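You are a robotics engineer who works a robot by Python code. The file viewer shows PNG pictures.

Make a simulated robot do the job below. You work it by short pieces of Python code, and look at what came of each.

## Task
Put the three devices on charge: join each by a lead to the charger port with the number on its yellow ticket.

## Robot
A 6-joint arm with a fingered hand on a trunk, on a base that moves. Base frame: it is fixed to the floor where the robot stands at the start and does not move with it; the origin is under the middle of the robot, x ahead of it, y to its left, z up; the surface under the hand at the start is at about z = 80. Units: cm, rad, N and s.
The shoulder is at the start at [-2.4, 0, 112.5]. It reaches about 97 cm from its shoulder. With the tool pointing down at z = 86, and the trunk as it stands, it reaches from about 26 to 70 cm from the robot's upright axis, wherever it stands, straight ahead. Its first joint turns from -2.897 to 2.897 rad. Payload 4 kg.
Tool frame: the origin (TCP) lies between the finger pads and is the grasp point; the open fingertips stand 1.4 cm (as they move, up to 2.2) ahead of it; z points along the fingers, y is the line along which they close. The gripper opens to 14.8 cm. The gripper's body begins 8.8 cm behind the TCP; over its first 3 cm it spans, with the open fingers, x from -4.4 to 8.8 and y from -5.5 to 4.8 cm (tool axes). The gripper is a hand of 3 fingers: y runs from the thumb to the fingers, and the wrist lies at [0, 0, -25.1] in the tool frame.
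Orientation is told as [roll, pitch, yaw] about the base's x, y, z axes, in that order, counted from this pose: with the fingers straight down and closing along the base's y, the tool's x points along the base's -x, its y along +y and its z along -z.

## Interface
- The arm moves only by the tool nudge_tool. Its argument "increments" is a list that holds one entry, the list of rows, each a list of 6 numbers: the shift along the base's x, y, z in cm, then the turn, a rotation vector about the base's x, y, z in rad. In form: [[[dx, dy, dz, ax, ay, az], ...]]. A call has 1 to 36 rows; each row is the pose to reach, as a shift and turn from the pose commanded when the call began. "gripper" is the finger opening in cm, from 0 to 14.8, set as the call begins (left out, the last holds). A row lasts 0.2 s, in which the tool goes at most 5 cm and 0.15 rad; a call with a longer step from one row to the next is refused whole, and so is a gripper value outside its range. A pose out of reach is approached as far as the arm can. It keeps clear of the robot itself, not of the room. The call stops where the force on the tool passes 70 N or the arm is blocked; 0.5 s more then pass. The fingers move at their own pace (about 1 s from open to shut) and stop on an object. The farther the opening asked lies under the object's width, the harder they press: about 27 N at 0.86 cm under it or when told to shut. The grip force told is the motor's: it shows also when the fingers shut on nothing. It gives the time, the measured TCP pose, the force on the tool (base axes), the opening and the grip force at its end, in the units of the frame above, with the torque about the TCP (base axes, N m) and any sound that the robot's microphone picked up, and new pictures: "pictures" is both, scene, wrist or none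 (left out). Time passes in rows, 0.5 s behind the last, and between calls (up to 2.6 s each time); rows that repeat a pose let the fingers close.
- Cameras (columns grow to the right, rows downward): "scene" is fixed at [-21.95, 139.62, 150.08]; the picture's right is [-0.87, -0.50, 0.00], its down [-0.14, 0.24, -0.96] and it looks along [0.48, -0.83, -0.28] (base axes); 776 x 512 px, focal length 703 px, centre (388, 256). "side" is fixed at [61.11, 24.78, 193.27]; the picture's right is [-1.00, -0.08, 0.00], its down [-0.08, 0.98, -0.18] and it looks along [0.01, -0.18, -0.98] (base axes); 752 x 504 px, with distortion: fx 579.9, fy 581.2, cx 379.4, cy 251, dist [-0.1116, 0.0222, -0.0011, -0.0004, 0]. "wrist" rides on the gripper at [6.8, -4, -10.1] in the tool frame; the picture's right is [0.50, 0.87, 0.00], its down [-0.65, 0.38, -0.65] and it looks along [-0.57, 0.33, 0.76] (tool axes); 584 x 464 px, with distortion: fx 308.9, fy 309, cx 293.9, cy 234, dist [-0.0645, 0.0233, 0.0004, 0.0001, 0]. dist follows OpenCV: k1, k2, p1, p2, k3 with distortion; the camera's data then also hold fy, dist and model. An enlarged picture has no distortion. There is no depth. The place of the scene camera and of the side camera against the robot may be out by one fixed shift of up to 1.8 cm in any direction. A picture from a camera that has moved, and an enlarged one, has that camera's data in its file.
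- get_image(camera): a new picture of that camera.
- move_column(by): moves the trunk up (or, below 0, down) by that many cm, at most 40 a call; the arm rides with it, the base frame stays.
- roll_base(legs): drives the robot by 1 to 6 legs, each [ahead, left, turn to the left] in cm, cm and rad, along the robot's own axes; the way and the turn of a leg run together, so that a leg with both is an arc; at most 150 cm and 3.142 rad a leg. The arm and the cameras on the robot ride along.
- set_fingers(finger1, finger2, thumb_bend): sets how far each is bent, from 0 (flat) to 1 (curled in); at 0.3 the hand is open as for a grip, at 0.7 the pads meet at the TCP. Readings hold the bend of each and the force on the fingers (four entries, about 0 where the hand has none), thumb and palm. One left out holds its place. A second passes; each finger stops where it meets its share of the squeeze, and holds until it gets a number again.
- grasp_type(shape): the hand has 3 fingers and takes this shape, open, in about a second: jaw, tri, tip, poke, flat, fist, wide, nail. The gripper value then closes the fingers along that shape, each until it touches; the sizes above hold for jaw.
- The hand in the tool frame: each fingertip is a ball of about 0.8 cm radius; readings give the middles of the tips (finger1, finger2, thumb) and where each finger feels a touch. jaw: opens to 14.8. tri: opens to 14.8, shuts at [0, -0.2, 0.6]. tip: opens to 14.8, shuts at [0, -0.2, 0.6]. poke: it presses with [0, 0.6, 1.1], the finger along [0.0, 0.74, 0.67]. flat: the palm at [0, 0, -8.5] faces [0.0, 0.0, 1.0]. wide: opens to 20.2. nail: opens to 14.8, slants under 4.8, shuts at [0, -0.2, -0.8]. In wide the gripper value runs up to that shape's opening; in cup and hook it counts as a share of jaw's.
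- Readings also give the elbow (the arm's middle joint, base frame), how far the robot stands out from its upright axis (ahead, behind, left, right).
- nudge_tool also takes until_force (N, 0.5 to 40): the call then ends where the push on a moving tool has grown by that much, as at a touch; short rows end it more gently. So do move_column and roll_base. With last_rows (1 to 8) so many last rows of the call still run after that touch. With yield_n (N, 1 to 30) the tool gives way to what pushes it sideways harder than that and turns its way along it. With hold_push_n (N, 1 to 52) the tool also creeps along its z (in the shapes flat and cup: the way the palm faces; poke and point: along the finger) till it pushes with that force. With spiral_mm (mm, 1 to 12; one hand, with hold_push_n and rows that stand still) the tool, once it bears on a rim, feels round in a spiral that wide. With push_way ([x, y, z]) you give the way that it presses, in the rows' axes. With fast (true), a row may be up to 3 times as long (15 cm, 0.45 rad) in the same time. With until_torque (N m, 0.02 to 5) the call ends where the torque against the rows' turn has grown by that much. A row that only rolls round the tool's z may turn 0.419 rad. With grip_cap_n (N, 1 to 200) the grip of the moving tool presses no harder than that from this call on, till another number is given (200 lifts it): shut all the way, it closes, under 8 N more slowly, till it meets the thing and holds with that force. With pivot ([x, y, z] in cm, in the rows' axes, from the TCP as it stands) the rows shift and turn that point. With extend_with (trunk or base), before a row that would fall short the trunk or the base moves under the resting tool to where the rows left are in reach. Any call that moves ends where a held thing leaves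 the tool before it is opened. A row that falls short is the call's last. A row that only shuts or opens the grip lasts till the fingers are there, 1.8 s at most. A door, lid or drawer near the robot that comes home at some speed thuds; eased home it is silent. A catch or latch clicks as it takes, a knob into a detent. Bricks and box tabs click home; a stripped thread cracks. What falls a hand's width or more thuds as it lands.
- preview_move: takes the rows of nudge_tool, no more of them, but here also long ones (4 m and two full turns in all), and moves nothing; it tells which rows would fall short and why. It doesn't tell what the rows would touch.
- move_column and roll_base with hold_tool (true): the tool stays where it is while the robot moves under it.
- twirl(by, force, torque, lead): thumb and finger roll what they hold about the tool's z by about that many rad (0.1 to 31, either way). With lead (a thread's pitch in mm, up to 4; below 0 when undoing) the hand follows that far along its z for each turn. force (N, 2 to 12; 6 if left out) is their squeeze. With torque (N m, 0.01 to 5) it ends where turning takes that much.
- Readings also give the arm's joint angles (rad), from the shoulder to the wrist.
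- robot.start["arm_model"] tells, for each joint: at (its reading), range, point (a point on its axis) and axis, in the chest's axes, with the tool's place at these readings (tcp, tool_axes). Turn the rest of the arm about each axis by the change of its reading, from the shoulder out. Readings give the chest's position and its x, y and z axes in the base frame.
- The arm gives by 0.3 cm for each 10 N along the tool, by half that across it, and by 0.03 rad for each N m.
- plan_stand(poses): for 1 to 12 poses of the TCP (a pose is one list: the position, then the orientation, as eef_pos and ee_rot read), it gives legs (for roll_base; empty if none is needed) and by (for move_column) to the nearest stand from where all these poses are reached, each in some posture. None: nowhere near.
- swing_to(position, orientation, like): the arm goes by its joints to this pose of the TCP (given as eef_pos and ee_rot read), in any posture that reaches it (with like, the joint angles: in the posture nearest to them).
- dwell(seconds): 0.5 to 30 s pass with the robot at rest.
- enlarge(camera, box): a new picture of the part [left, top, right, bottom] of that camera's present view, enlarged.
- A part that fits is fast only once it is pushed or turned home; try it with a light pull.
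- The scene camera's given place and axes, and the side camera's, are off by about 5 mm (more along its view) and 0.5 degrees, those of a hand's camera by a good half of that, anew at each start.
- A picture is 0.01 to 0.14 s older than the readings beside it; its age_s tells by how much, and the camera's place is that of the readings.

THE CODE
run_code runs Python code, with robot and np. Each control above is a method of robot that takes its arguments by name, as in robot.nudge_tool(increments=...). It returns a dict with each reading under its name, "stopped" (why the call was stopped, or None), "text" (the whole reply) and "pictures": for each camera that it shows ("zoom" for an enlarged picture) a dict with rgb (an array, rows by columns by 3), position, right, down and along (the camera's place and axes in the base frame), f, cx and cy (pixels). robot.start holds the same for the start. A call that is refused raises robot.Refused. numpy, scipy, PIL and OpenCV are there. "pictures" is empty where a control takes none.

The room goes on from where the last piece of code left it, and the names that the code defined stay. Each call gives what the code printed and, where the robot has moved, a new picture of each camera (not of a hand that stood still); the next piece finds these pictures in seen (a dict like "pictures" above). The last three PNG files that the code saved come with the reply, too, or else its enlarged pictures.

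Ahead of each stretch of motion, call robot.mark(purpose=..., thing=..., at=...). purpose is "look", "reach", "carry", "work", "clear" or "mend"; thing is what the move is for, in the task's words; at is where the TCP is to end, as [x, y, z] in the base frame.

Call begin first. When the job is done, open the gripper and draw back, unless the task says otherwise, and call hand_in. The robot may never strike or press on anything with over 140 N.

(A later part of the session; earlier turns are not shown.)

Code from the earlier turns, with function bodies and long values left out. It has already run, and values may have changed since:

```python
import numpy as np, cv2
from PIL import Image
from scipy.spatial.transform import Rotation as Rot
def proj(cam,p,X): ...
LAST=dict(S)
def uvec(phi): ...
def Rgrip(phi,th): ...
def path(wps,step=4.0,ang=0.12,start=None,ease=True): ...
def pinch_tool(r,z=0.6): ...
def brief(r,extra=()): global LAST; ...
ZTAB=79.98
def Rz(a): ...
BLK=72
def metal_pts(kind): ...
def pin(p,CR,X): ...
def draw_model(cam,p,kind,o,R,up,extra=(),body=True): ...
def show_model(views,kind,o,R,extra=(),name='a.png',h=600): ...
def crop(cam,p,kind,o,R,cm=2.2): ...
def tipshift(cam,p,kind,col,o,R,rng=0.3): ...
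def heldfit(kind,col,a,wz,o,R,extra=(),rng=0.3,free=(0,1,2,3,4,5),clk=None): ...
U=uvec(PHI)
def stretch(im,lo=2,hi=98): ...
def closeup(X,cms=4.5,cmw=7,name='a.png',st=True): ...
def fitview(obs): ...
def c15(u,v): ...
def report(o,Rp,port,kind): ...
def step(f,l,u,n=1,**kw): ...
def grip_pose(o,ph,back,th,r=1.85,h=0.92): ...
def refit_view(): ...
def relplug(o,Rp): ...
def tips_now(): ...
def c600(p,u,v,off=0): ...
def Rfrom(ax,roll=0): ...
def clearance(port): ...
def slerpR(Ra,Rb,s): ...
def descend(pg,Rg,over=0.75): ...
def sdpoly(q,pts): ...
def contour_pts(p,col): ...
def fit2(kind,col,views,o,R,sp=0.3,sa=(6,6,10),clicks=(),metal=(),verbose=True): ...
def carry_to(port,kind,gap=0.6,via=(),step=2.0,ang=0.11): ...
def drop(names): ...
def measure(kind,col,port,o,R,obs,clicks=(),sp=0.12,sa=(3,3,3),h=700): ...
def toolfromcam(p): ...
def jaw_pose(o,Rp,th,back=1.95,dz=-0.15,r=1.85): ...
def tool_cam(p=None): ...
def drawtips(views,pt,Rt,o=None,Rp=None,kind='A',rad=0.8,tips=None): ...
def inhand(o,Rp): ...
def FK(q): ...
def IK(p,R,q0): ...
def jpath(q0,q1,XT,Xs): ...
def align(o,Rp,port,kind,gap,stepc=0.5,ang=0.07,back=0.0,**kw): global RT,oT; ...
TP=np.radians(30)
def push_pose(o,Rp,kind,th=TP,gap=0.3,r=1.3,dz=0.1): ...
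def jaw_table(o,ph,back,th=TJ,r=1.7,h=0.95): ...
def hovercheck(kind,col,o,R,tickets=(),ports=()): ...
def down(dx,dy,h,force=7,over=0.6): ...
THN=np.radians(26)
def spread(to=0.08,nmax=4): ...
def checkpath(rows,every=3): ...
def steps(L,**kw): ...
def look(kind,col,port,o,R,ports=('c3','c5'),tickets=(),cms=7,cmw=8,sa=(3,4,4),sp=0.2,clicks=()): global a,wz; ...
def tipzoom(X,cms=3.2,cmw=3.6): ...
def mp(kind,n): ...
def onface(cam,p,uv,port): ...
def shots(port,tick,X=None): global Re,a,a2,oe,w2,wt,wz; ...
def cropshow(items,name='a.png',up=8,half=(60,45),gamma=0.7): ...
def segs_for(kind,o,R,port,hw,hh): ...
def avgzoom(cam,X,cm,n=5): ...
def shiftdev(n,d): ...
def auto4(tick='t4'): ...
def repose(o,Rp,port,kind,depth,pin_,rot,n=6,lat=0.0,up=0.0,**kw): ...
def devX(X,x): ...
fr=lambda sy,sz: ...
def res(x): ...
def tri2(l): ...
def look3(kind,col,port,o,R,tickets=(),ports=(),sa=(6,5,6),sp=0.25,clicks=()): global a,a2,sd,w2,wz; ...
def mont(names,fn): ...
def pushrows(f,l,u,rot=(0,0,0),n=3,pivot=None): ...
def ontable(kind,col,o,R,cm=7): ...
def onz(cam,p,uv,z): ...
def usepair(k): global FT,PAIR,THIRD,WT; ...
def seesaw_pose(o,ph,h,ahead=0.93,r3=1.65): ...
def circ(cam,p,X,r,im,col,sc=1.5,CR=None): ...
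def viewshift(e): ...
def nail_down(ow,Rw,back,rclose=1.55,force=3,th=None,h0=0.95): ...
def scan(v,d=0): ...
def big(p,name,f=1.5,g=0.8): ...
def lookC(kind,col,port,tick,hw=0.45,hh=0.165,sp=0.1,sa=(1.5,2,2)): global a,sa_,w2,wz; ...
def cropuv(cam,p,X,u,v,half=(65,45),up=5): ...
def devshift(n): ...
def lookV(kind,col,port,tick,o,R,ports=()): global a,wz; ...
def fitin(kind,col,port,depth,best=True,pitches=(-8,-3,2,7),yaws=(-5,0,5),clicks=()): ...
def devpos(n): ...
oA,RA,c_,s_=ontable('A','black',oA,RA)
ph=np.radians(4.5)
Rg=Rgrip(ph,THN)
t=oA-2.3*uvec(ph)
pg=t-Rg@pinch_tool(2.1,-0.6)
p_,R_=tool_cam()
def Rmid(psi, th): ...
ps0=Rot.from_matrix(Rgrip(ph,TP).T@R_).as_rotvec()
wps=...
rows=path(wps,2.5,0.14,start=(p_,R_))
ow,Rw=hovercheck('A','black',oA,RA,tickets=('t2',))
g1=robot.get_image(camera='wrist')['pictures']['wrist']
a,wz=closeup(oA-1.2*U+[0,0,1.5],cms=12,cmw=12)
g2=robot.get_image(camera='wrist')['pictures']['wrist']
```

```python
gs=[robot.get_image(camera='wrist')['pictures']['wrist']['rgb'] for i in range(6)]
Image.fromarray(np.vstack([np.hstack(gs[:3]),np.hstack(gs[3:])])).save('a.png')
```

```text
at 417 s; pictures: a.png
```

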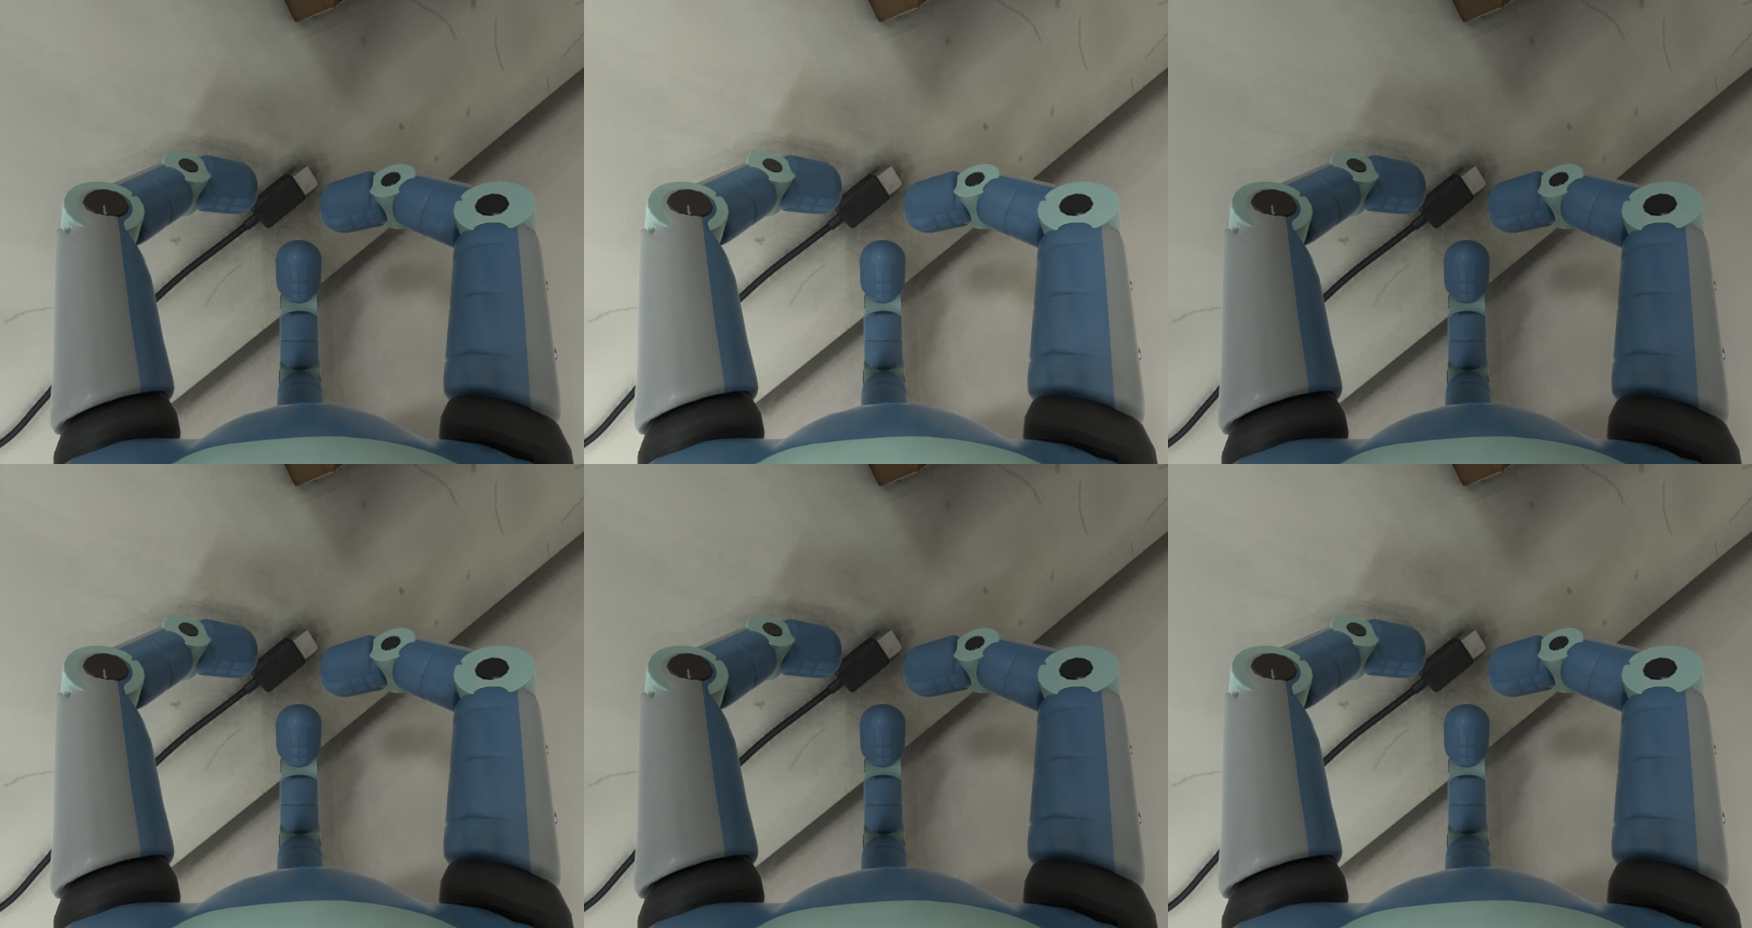

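```python
wz=avgzoom('wrist',oA-0.9*U,6.5,n=3); big(wz,'w.png',2,0.6)
g=cv2.GaussianBlur(wz['rgb'],(0,0),1.5)
q=proj('wrist',wz,np.array([oA+RA@[-1.3,y,-0.4 if abs(y)>0.8 else 0.4] for y in np.arange(-2,2.01,0.1)]))
print([tuple(int(c) for c in g[int(v),int(u)]) for u,v in q if 0<u<584 and 0<v<464])
show_model([('wrist',wz)],'A',oA,RA,name='a.png',h=928)
```

```text
[(98, 96, 85), (96, 93, 82), (94, 92, 81), (92, 90, 79), (87, 86, 76), (86, 84, 75), (75, 74, 66), (64, 63, 57), (68, 67, 61), (34, 34, 32), (33, 33, 32), (32, 32, 31), (63, 62, 56), (54, 53, 49), (33, 33, 32), (33, 33, 32), (32, 32, 32), (33, 32, 31), (33, 33, 32), (33, 34, 32), (33, 33, 32), (33, 33, 32), (33, 33, 33), (33, 34, 33), (34, 35, 34), (35, 35, 33), (35, 35, 34), (37, 38, 38), (60, 61, 56), (85, 86, 80), (101, 101, 93), (109, 110, 99), (115, 115, 104), (116, 117, 106), (114, 114, 104), (114, 114, 103), (110, 110, 99), (106, 106, 95), (102, 102, 91), (99, 99, 89), (97, 96, 87)]
at 417 s; pictures: w.png, a.png
```

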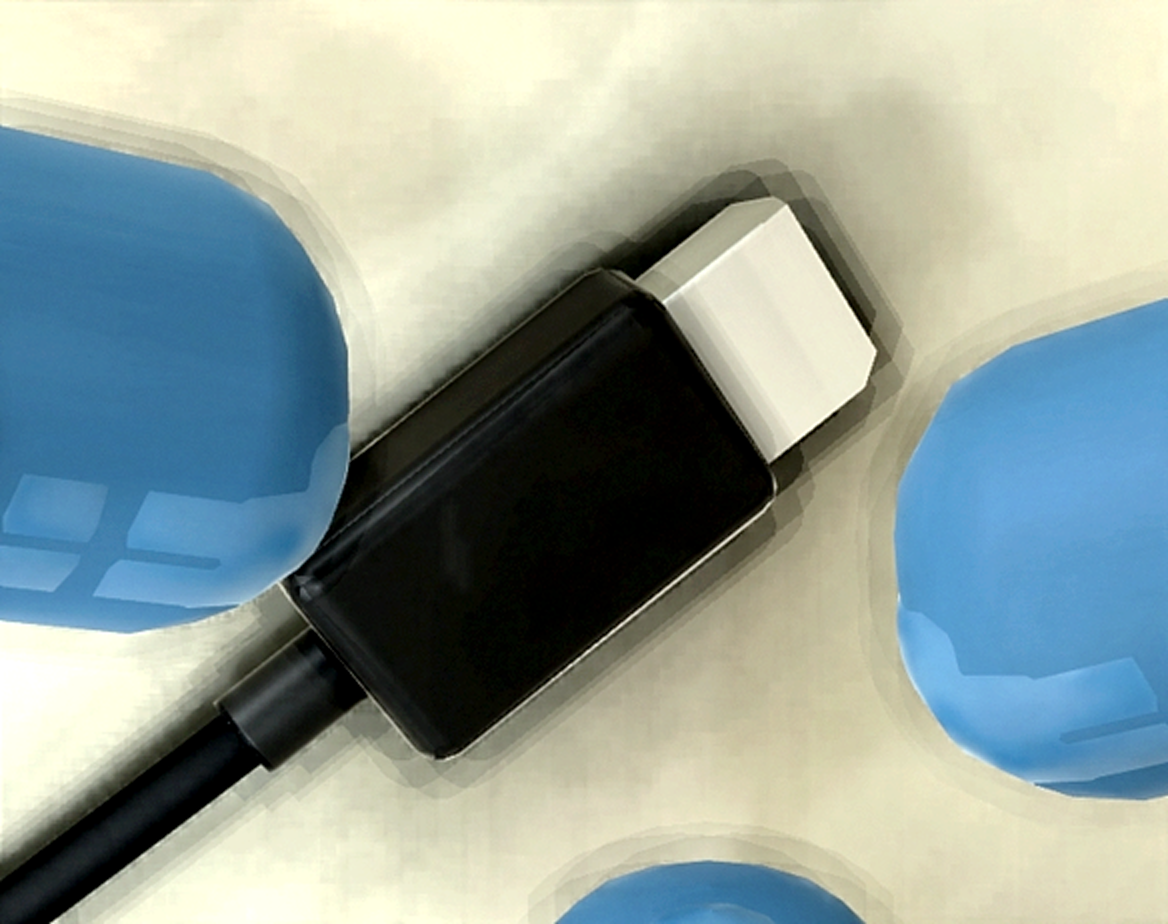

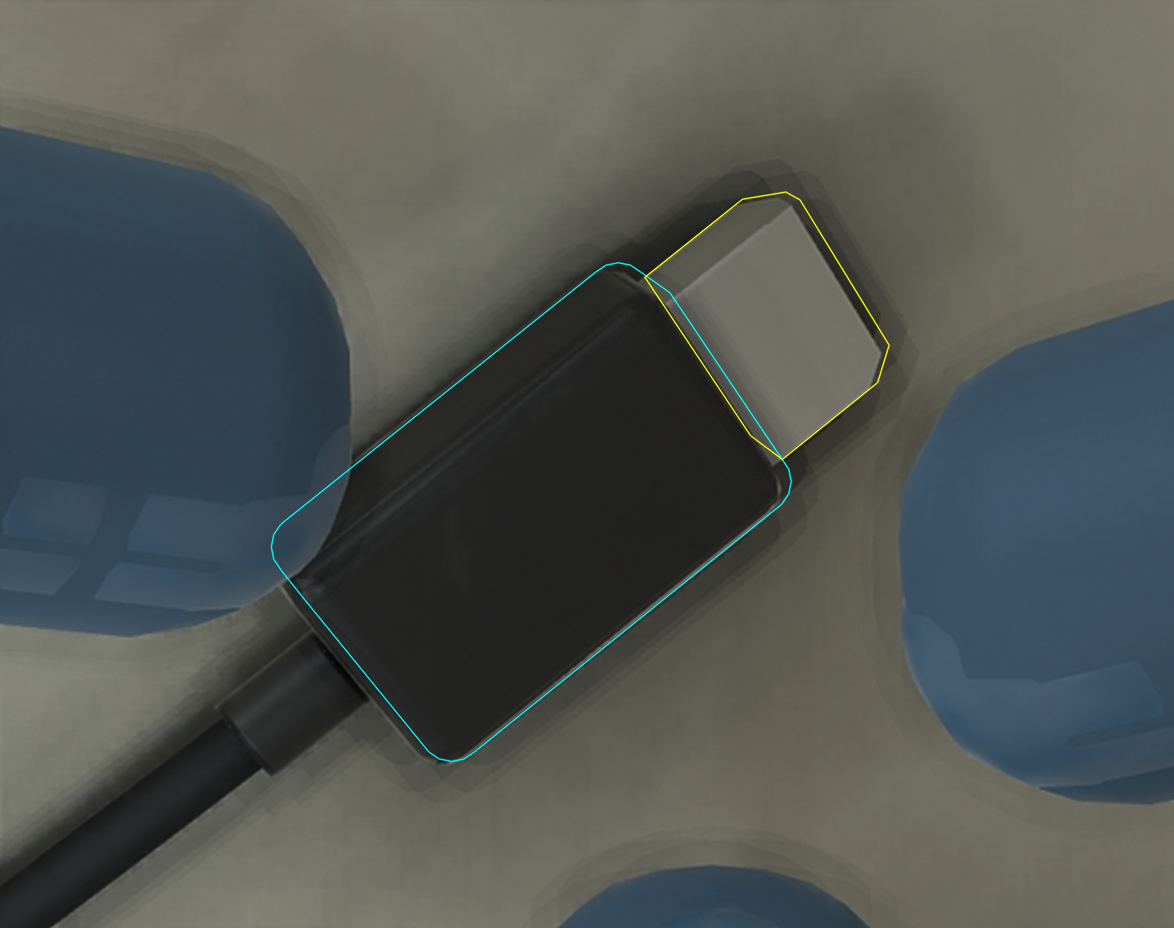

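```python
ow=oA-0.06*U; Rw=RA.copy()
r=steps([(0,0,-0.15),(0,0,-0.35)])
a,wz=closeup(oA-1.2*U,cms=9,cmw=9); inhand(ow,Rw)
```

```text
{'t': 417.4, 'eef_pos': [67.85, -25.66, 82.76], 'ee_rot': [0.236, 0.391, -2.498], 'contact_force': [0.0, 0.6, -0.9], 'wrist_torque': [-0.02, -0.04, 0.0], 'gripper_force': 0.0, 'bend': [0.68, 0.68, 0.56], 'finger forces': [0.0, 0.1, 0.0, 0.0, 0.1, 0.0], 'fingertips': [[1.91, 1.13, -0.86], [-1.9, 1.07, -0.85], [0.02, -2.17, -0.77]]}
tips [[0.61, 0.25, 4.04], [-2.38, -1.58, 2.54], [-2.29, 2.18, 2.52]]
hand rel [  0.6 -26.3  -0.5]
at 417 s; pictures: scene, wrist, side, s.png, w.png
```

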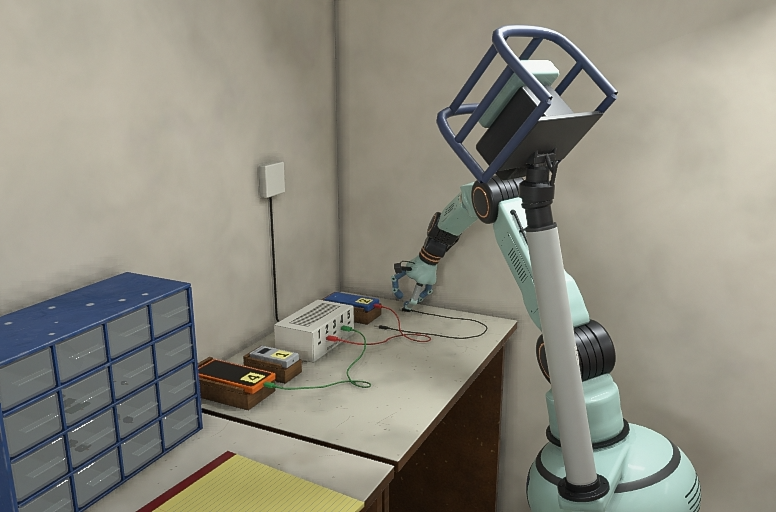

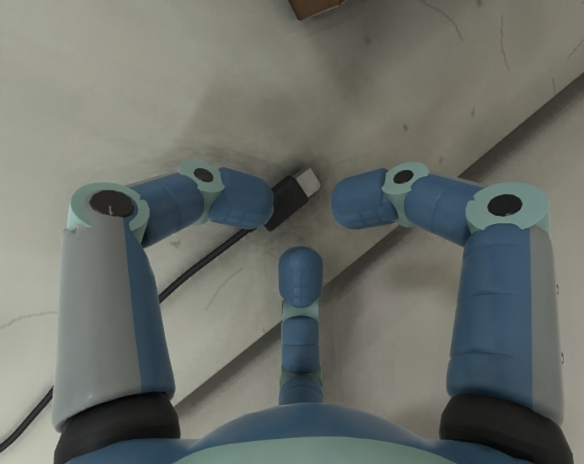

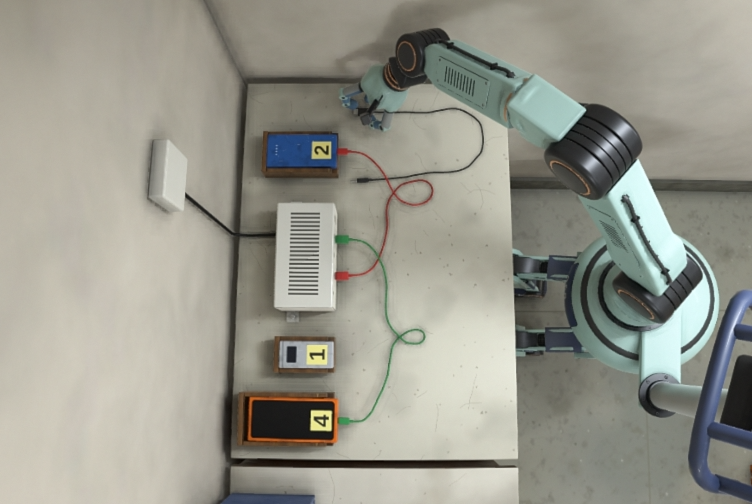

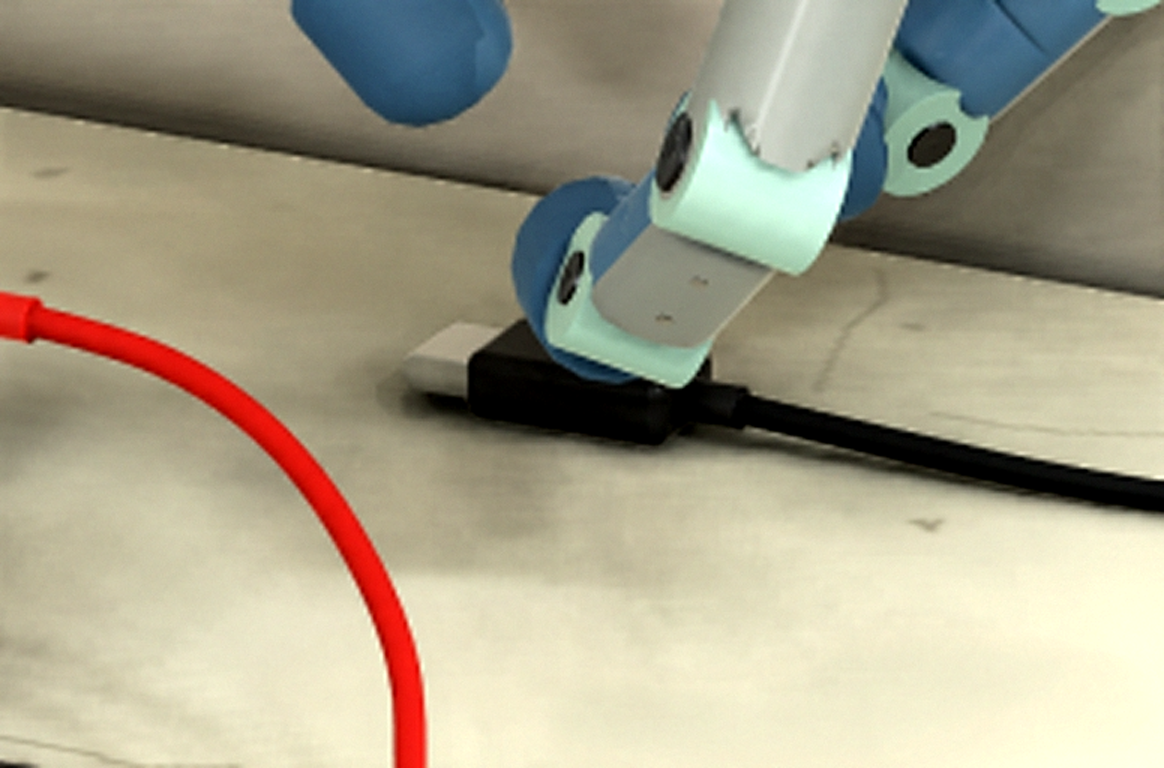

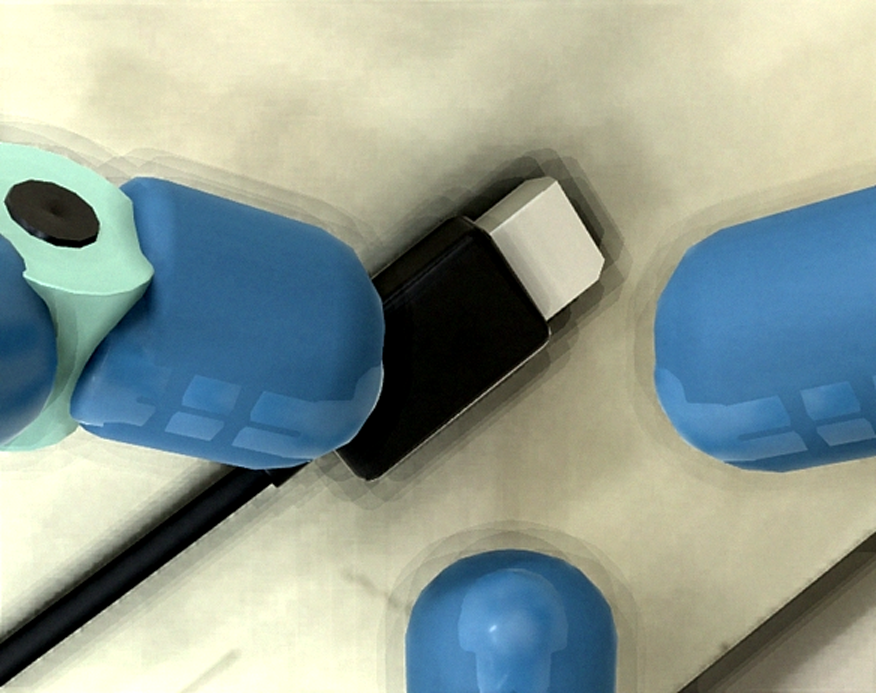

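```python
print(BLK); BLK=46
ck=[('wrist',wz,mp('A','tlf'),c15(557,181)),('wrist',wz,mp('A','trf'),c15(604,260)),('wrist',wz,mp('A','trc'),c15(599,280))]
ow,Rw=fit2('A','black',[('wrist',wz)],oA,RA,sp=np.array([0.3,0.3,0.01]),sa=(0.3,0.3,0.7),clicks=ck)
print((ow-oA)@RA); inhand(ow,Rw)
show_model([('wrist',wz)],'A',ow,Rw,name='a.png',h=700)
```

```text
72
plug o [ 68.621 -25.52   80.353] rpy [-0.3  0.2  3.6] sd [0.01 0.01 0.01] [0.3 0.3 0.3] n,rms [(104, 0.022)] clk [-0.   -0.02 -0.   -0.02 -0.02 -0.02]
[-0.123  0.214  0.001]
tips [[0.68, 0.04, 4.04], [-2.29, -1.83, 2.54], [-2.25, 1.94, 2.53]]
hand rel [  0.6 -26.2   0.4]
at 417 s; pictures: a.png
```

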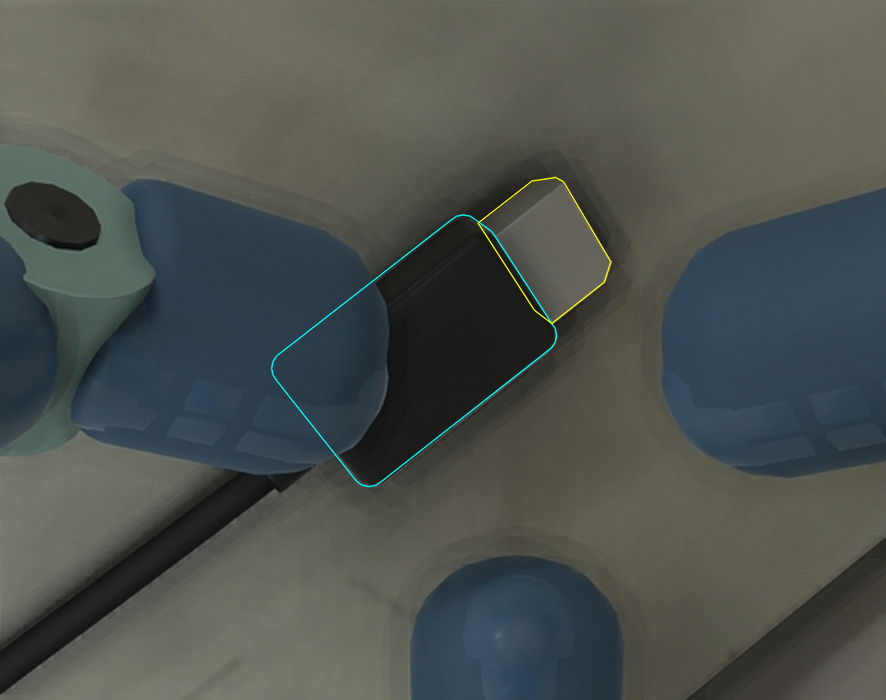

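```python
r=nail_down(ow,Rw,back=2.05)
a,wz=closeup(oA-1.2*U,cms=9,cmw=9); inhand(ow,Rw)
```

```text
shift [-0.064 -0.089 -1.965]
{'t': 420.1, 'eef_pos': [67.79, -25.77, 80.7], 'ee_rot': [0.243, 0.391, -2.501], 'contact_force': [0.5, -0.1, 0.4], 'wrist_torque': [0.02, 0.0, -0.01], 'gripper_force': 0.0, 'bend': [0.68, 0.68, 0.56], 'finger forces': [0.0, 0.1, 0.1, 0.1, 0.8, 0.0], 'fingertips': [[1.91, 1.13, -0.86], [-1.9, 1.07, -0.85], [-0.02, -2.19, -0.92]], 'touch': [None, None, [-0.52, -2.44, -0.02]], 'stopped': "stopped in row 11: the force on the tool changed by as much as was asked; the commanded pose now lies on the row's line, as far along as the tool got"}
tips [[0.56, -0.07, 2.08], [-2.41, -1.94, 0.59], [-2.46, 1.83, 0.67]]
touch [[-2.56, 1.8, -0.39]]
hand rel [  0.2 -26.4   0.2]
at 420 s; pictures: scene, wrist, side, s.png, w.png
```

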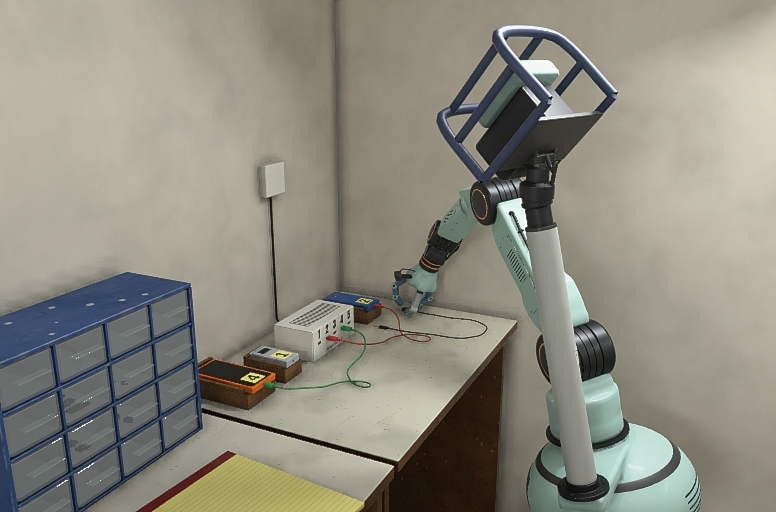

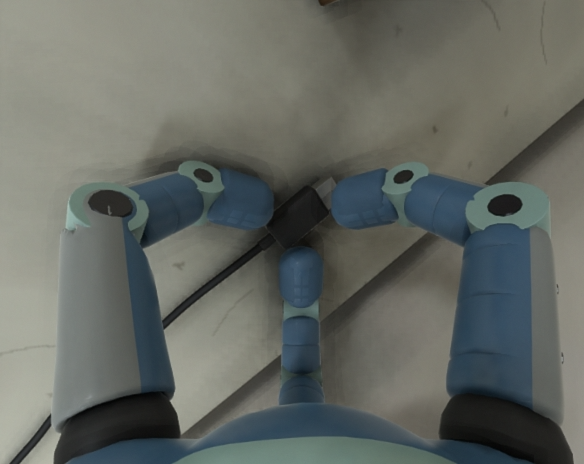

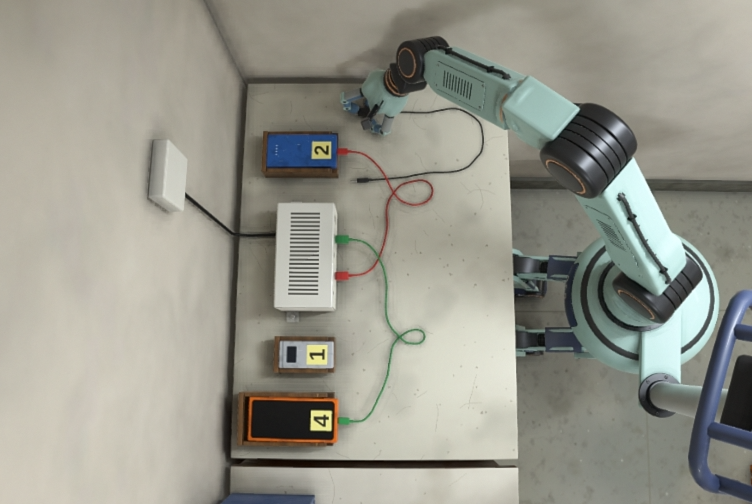

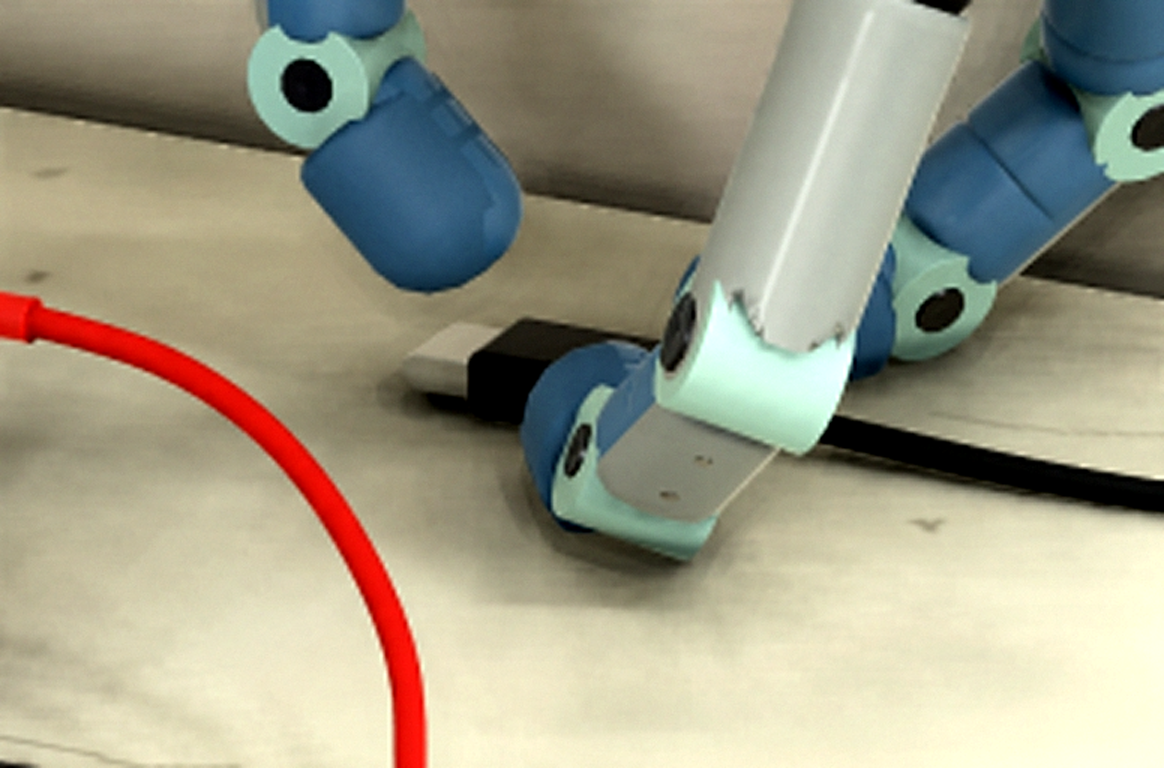

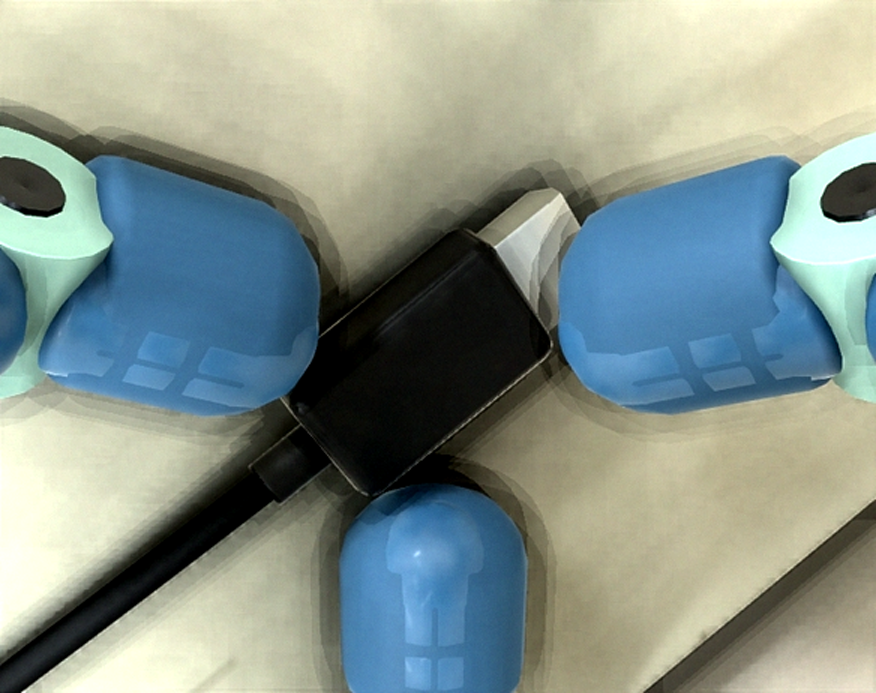

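```python
r=brief(robot.nudge_tool(increments=[[[0,0,0,0,0,0]]*6],gripper=0,grip_cap_n=7,hold_push_n=5,push_way=[0,0,-1]))
a,wz=closeup(oA-1.2*U,cms=9,cmw=9)
o8,R8=fit2('A','black',[('wrist',wz),('scene',a)],oA,RA,sp=0.25,sa=(4,4,4)); inhand(o8,R8)
show_model([('scene',a),('wrist',wz)],'A',o8,R8,name='a.png',h=600)
```

```text
{'t': 422.6, 'eef_pos': [67.69, -25.99, 80.58], 'ee_rot': [0.245, 0.391, -2.501], 'contact_force': [0.2, 1.1, 4.7], 'mean force': [0.7, 0.66, 4.86], 'wrist_torque': [0.04, 0.02, -0.01], 'gripper_force': 6.5, 'bend': [0.78, 0.71, 0.59], 'finger forces': [3.3, 7.6, 0.0, 0.0, 7.4, 0.0], 'fingertips': [[0.22, 0.11, -1.19], [-1.41, 1.01, -0.91], [0.05, -1.63, -0.84]], 'touch': [[-0.19, -0.27, -0.54], [-1.14, 0.35, -0.34], [-0.51, -1.04, -0.2]]}
plug o [ 68.867 -25.711  80.289] rpy [-0.6 -1.7  2.5] sd [0.04 0.04 0.06] [3.9 2.8 3. ] n,rms [(27, 0.029), (23, 0.016)] clk []
tips [[-1.45, -0.08, 1.5], [-2.17, -1.69, 0.83], [-2.27, 1.33, 0.77]]
touch [[-1.68, 0.04, 0.68], [-2.04, -0.97, 0.28], [-2.15, 0.54, 0.1]]
hand rel [  0.4 -24.5   1.2]
at 423 s; pictures: scene, wrist, side, s.png, w.png, a.png
```

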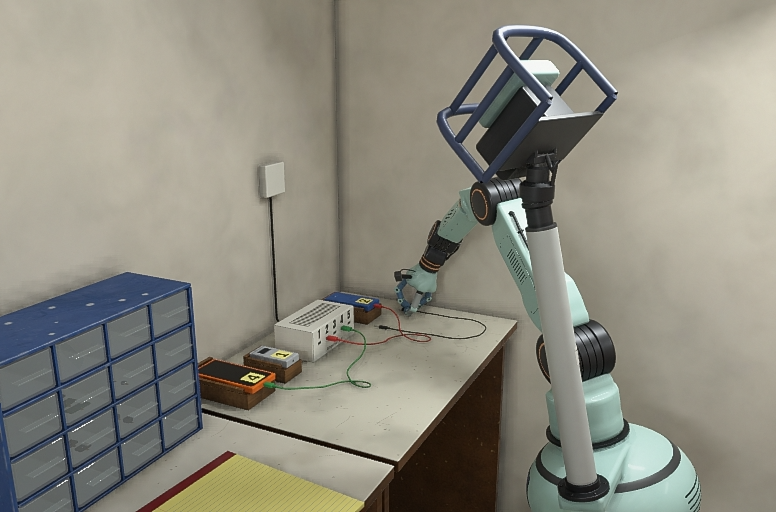

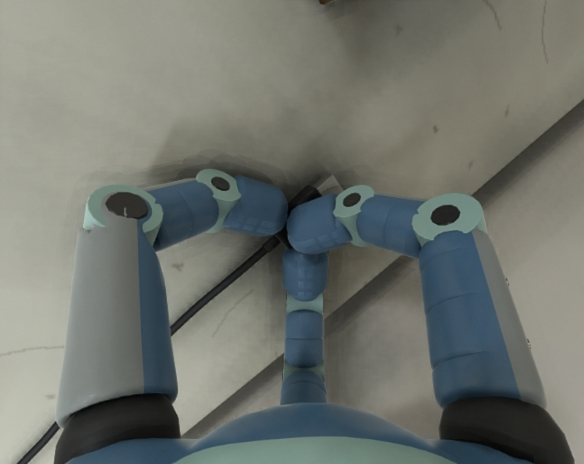

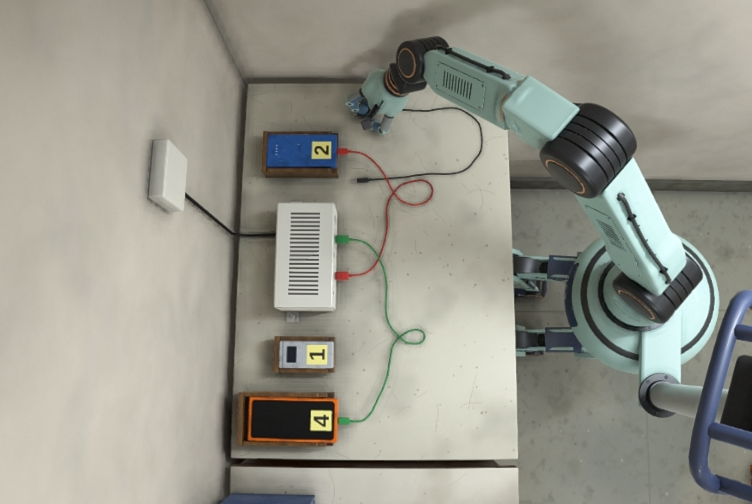

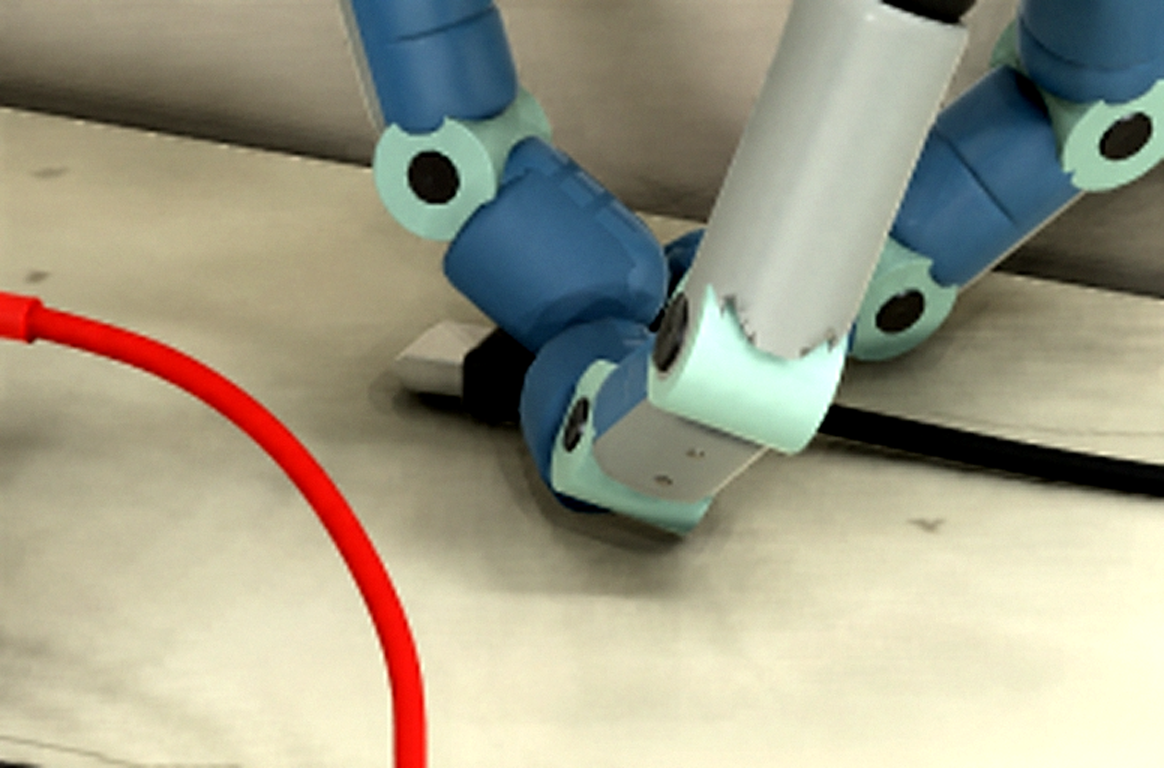

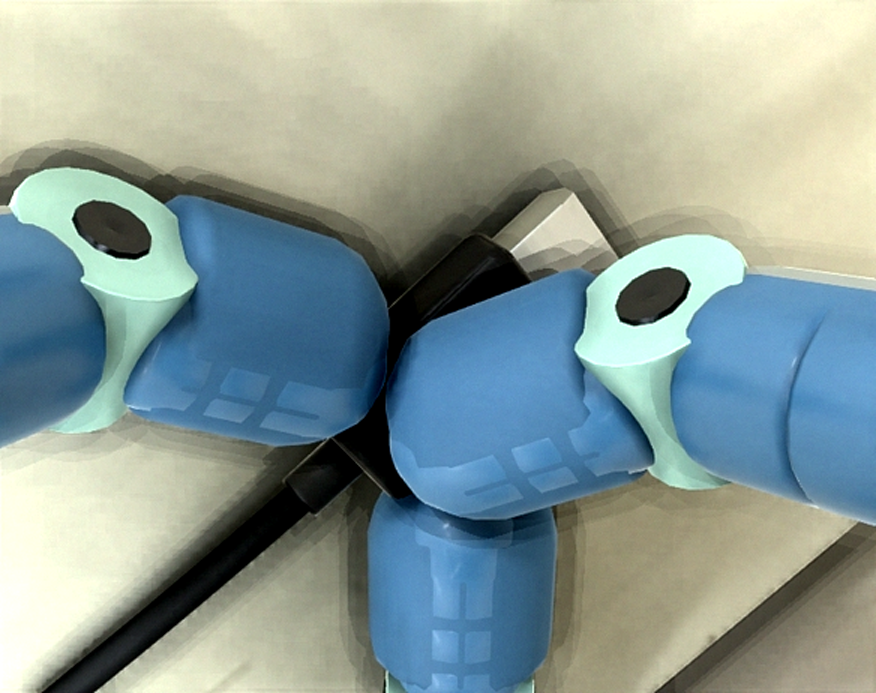

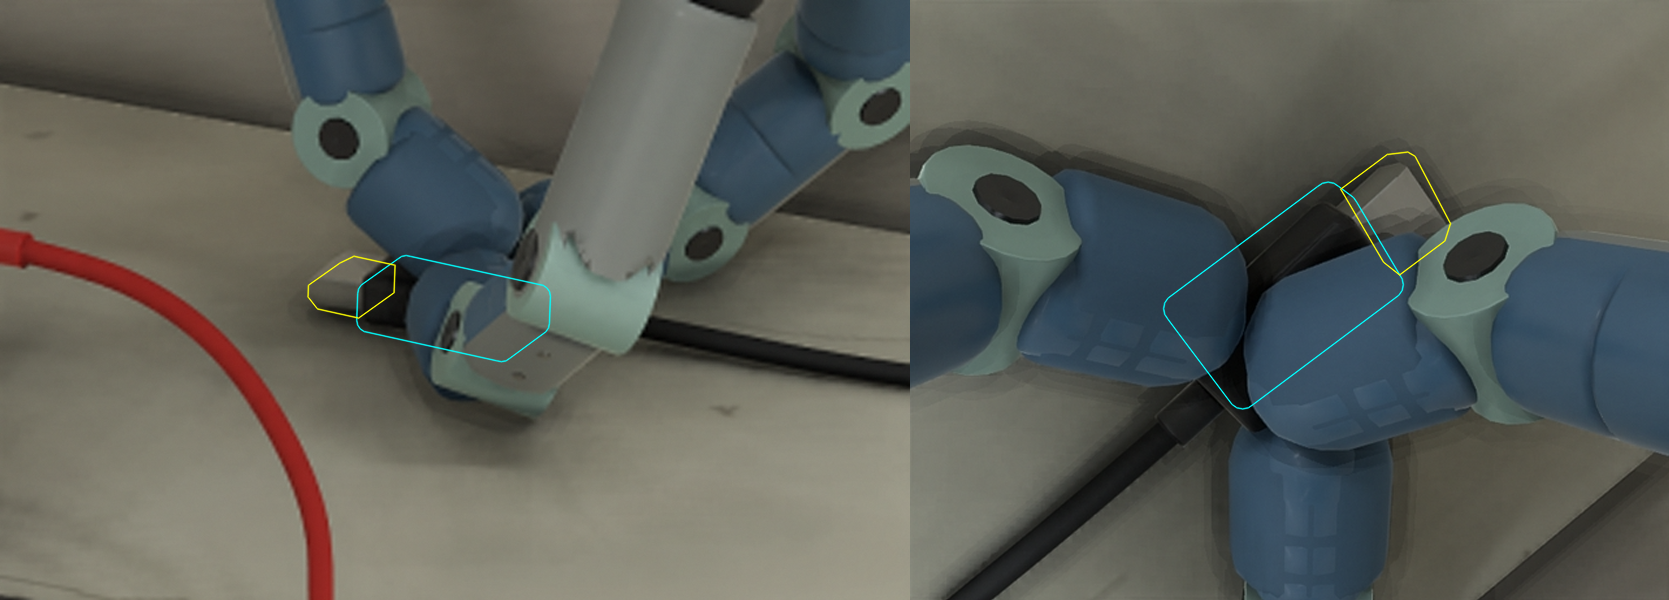

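```python
import linecache
spread(nmax=1)
r=brief(robot.nudge_tool(increments=[[[0]*6]],grip_cap_n=200))
spread(to=0.06,nmax=3)
a,wz=closeup(oA-1.2*U,cms=9,cmw=9)
o8,R8=fit2('A','black',[('wrist',wz),('scene',a)],oA,RA,sp=np.array([0.35,0.35,0.1]),sa=(5,3,8)); inhand(o8,R8)
show_model([('scene',a),('wrist',wz)],'A',o8,R8,name='a.png',h=600)
```

```text
423.9 [0.73, 0.71, 0.59] [2.2, 7.5, 0.0, 0.0, 7.3, 0.0] [[1.02, 0.67, -0.77], [-1.41, 1.01, -0.91], [0.05, -1.63, -0.84]] [-0.7, 0.1, 5.1]
{'t': 424.6, 'eef_pos': [67.7, -26.0, 80.54], 'ee_rot': [0.245, 0.391, -2.501], 'contact_force': [1.2, 0.6, 4.2], 'mean force': [0.57, 0.01, 4.03], 'wrist_torque': [0.03, 0.06, -0.04], 'gripper_force': 8.3, 'bend': [0.52, 0.71, 0.59], 'finger forces': [0.1, 8.0, 0.0, 0.0, 8.0, 0.0], 'fingertips': [[3.67, 2.09, 0.35], [-1.41, 1.01, -0.91], [0.05, -1.63, -0.84]], 'touch': [None, [-1.19, 0.33, -0.28], [-0.55, -1.15, -0.23]]}
425.8 [0.22, 0.71, 0.99] [0.0, 7.2, 0.0, 0.0, 7.0, 0.0] [[8.01, 4.59, -0.31], [-1.41, 1.01, -0.91], [0.01, -1.49, -0.88]] [0.1, 0.0, 2.9]
426.7 [0.1, 0.71, 0.57] [0.0, 7.0, 0.0, 0.1, 6.9, 0.1] [[9.03, 5.18, -0.82], [-1.41, 1.01, -0.91], [0.01, -1.49, -0.88]] [0.5, -1.0, 3.5]
427.6 [0.06, 0.71, 0.57] [0.0, 6.8, 0.1, 0.0, 6.7, 0.0] [[9.49, 5.33, -1.08], [-1.41, 1.01, -0.91], [0.01, -1.49, -0.88]] [-0.1, -0.2, 3.5]
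plug o [ 69.019 -25.89   80.304] rpy [-3.8  1.1 -7. ] sd [0.05 0.03 0.03] [2.1 2.  1.8] n,rms [(54, 0.03), (48, 0.021)] clk []
tips [[7.67, 1.39, 6.28], [-2.05, -1.88, 0.59], [-2.59, 0.94, 0.72]]
touch [[-1.97, -1.02, 0.07], [-2.36, 0.37, 0.45]]
hand rel [  3.8 -28.    9.1]
at 428 s; pictures: scene, wrist, side, s.png, w.png, a.png
```

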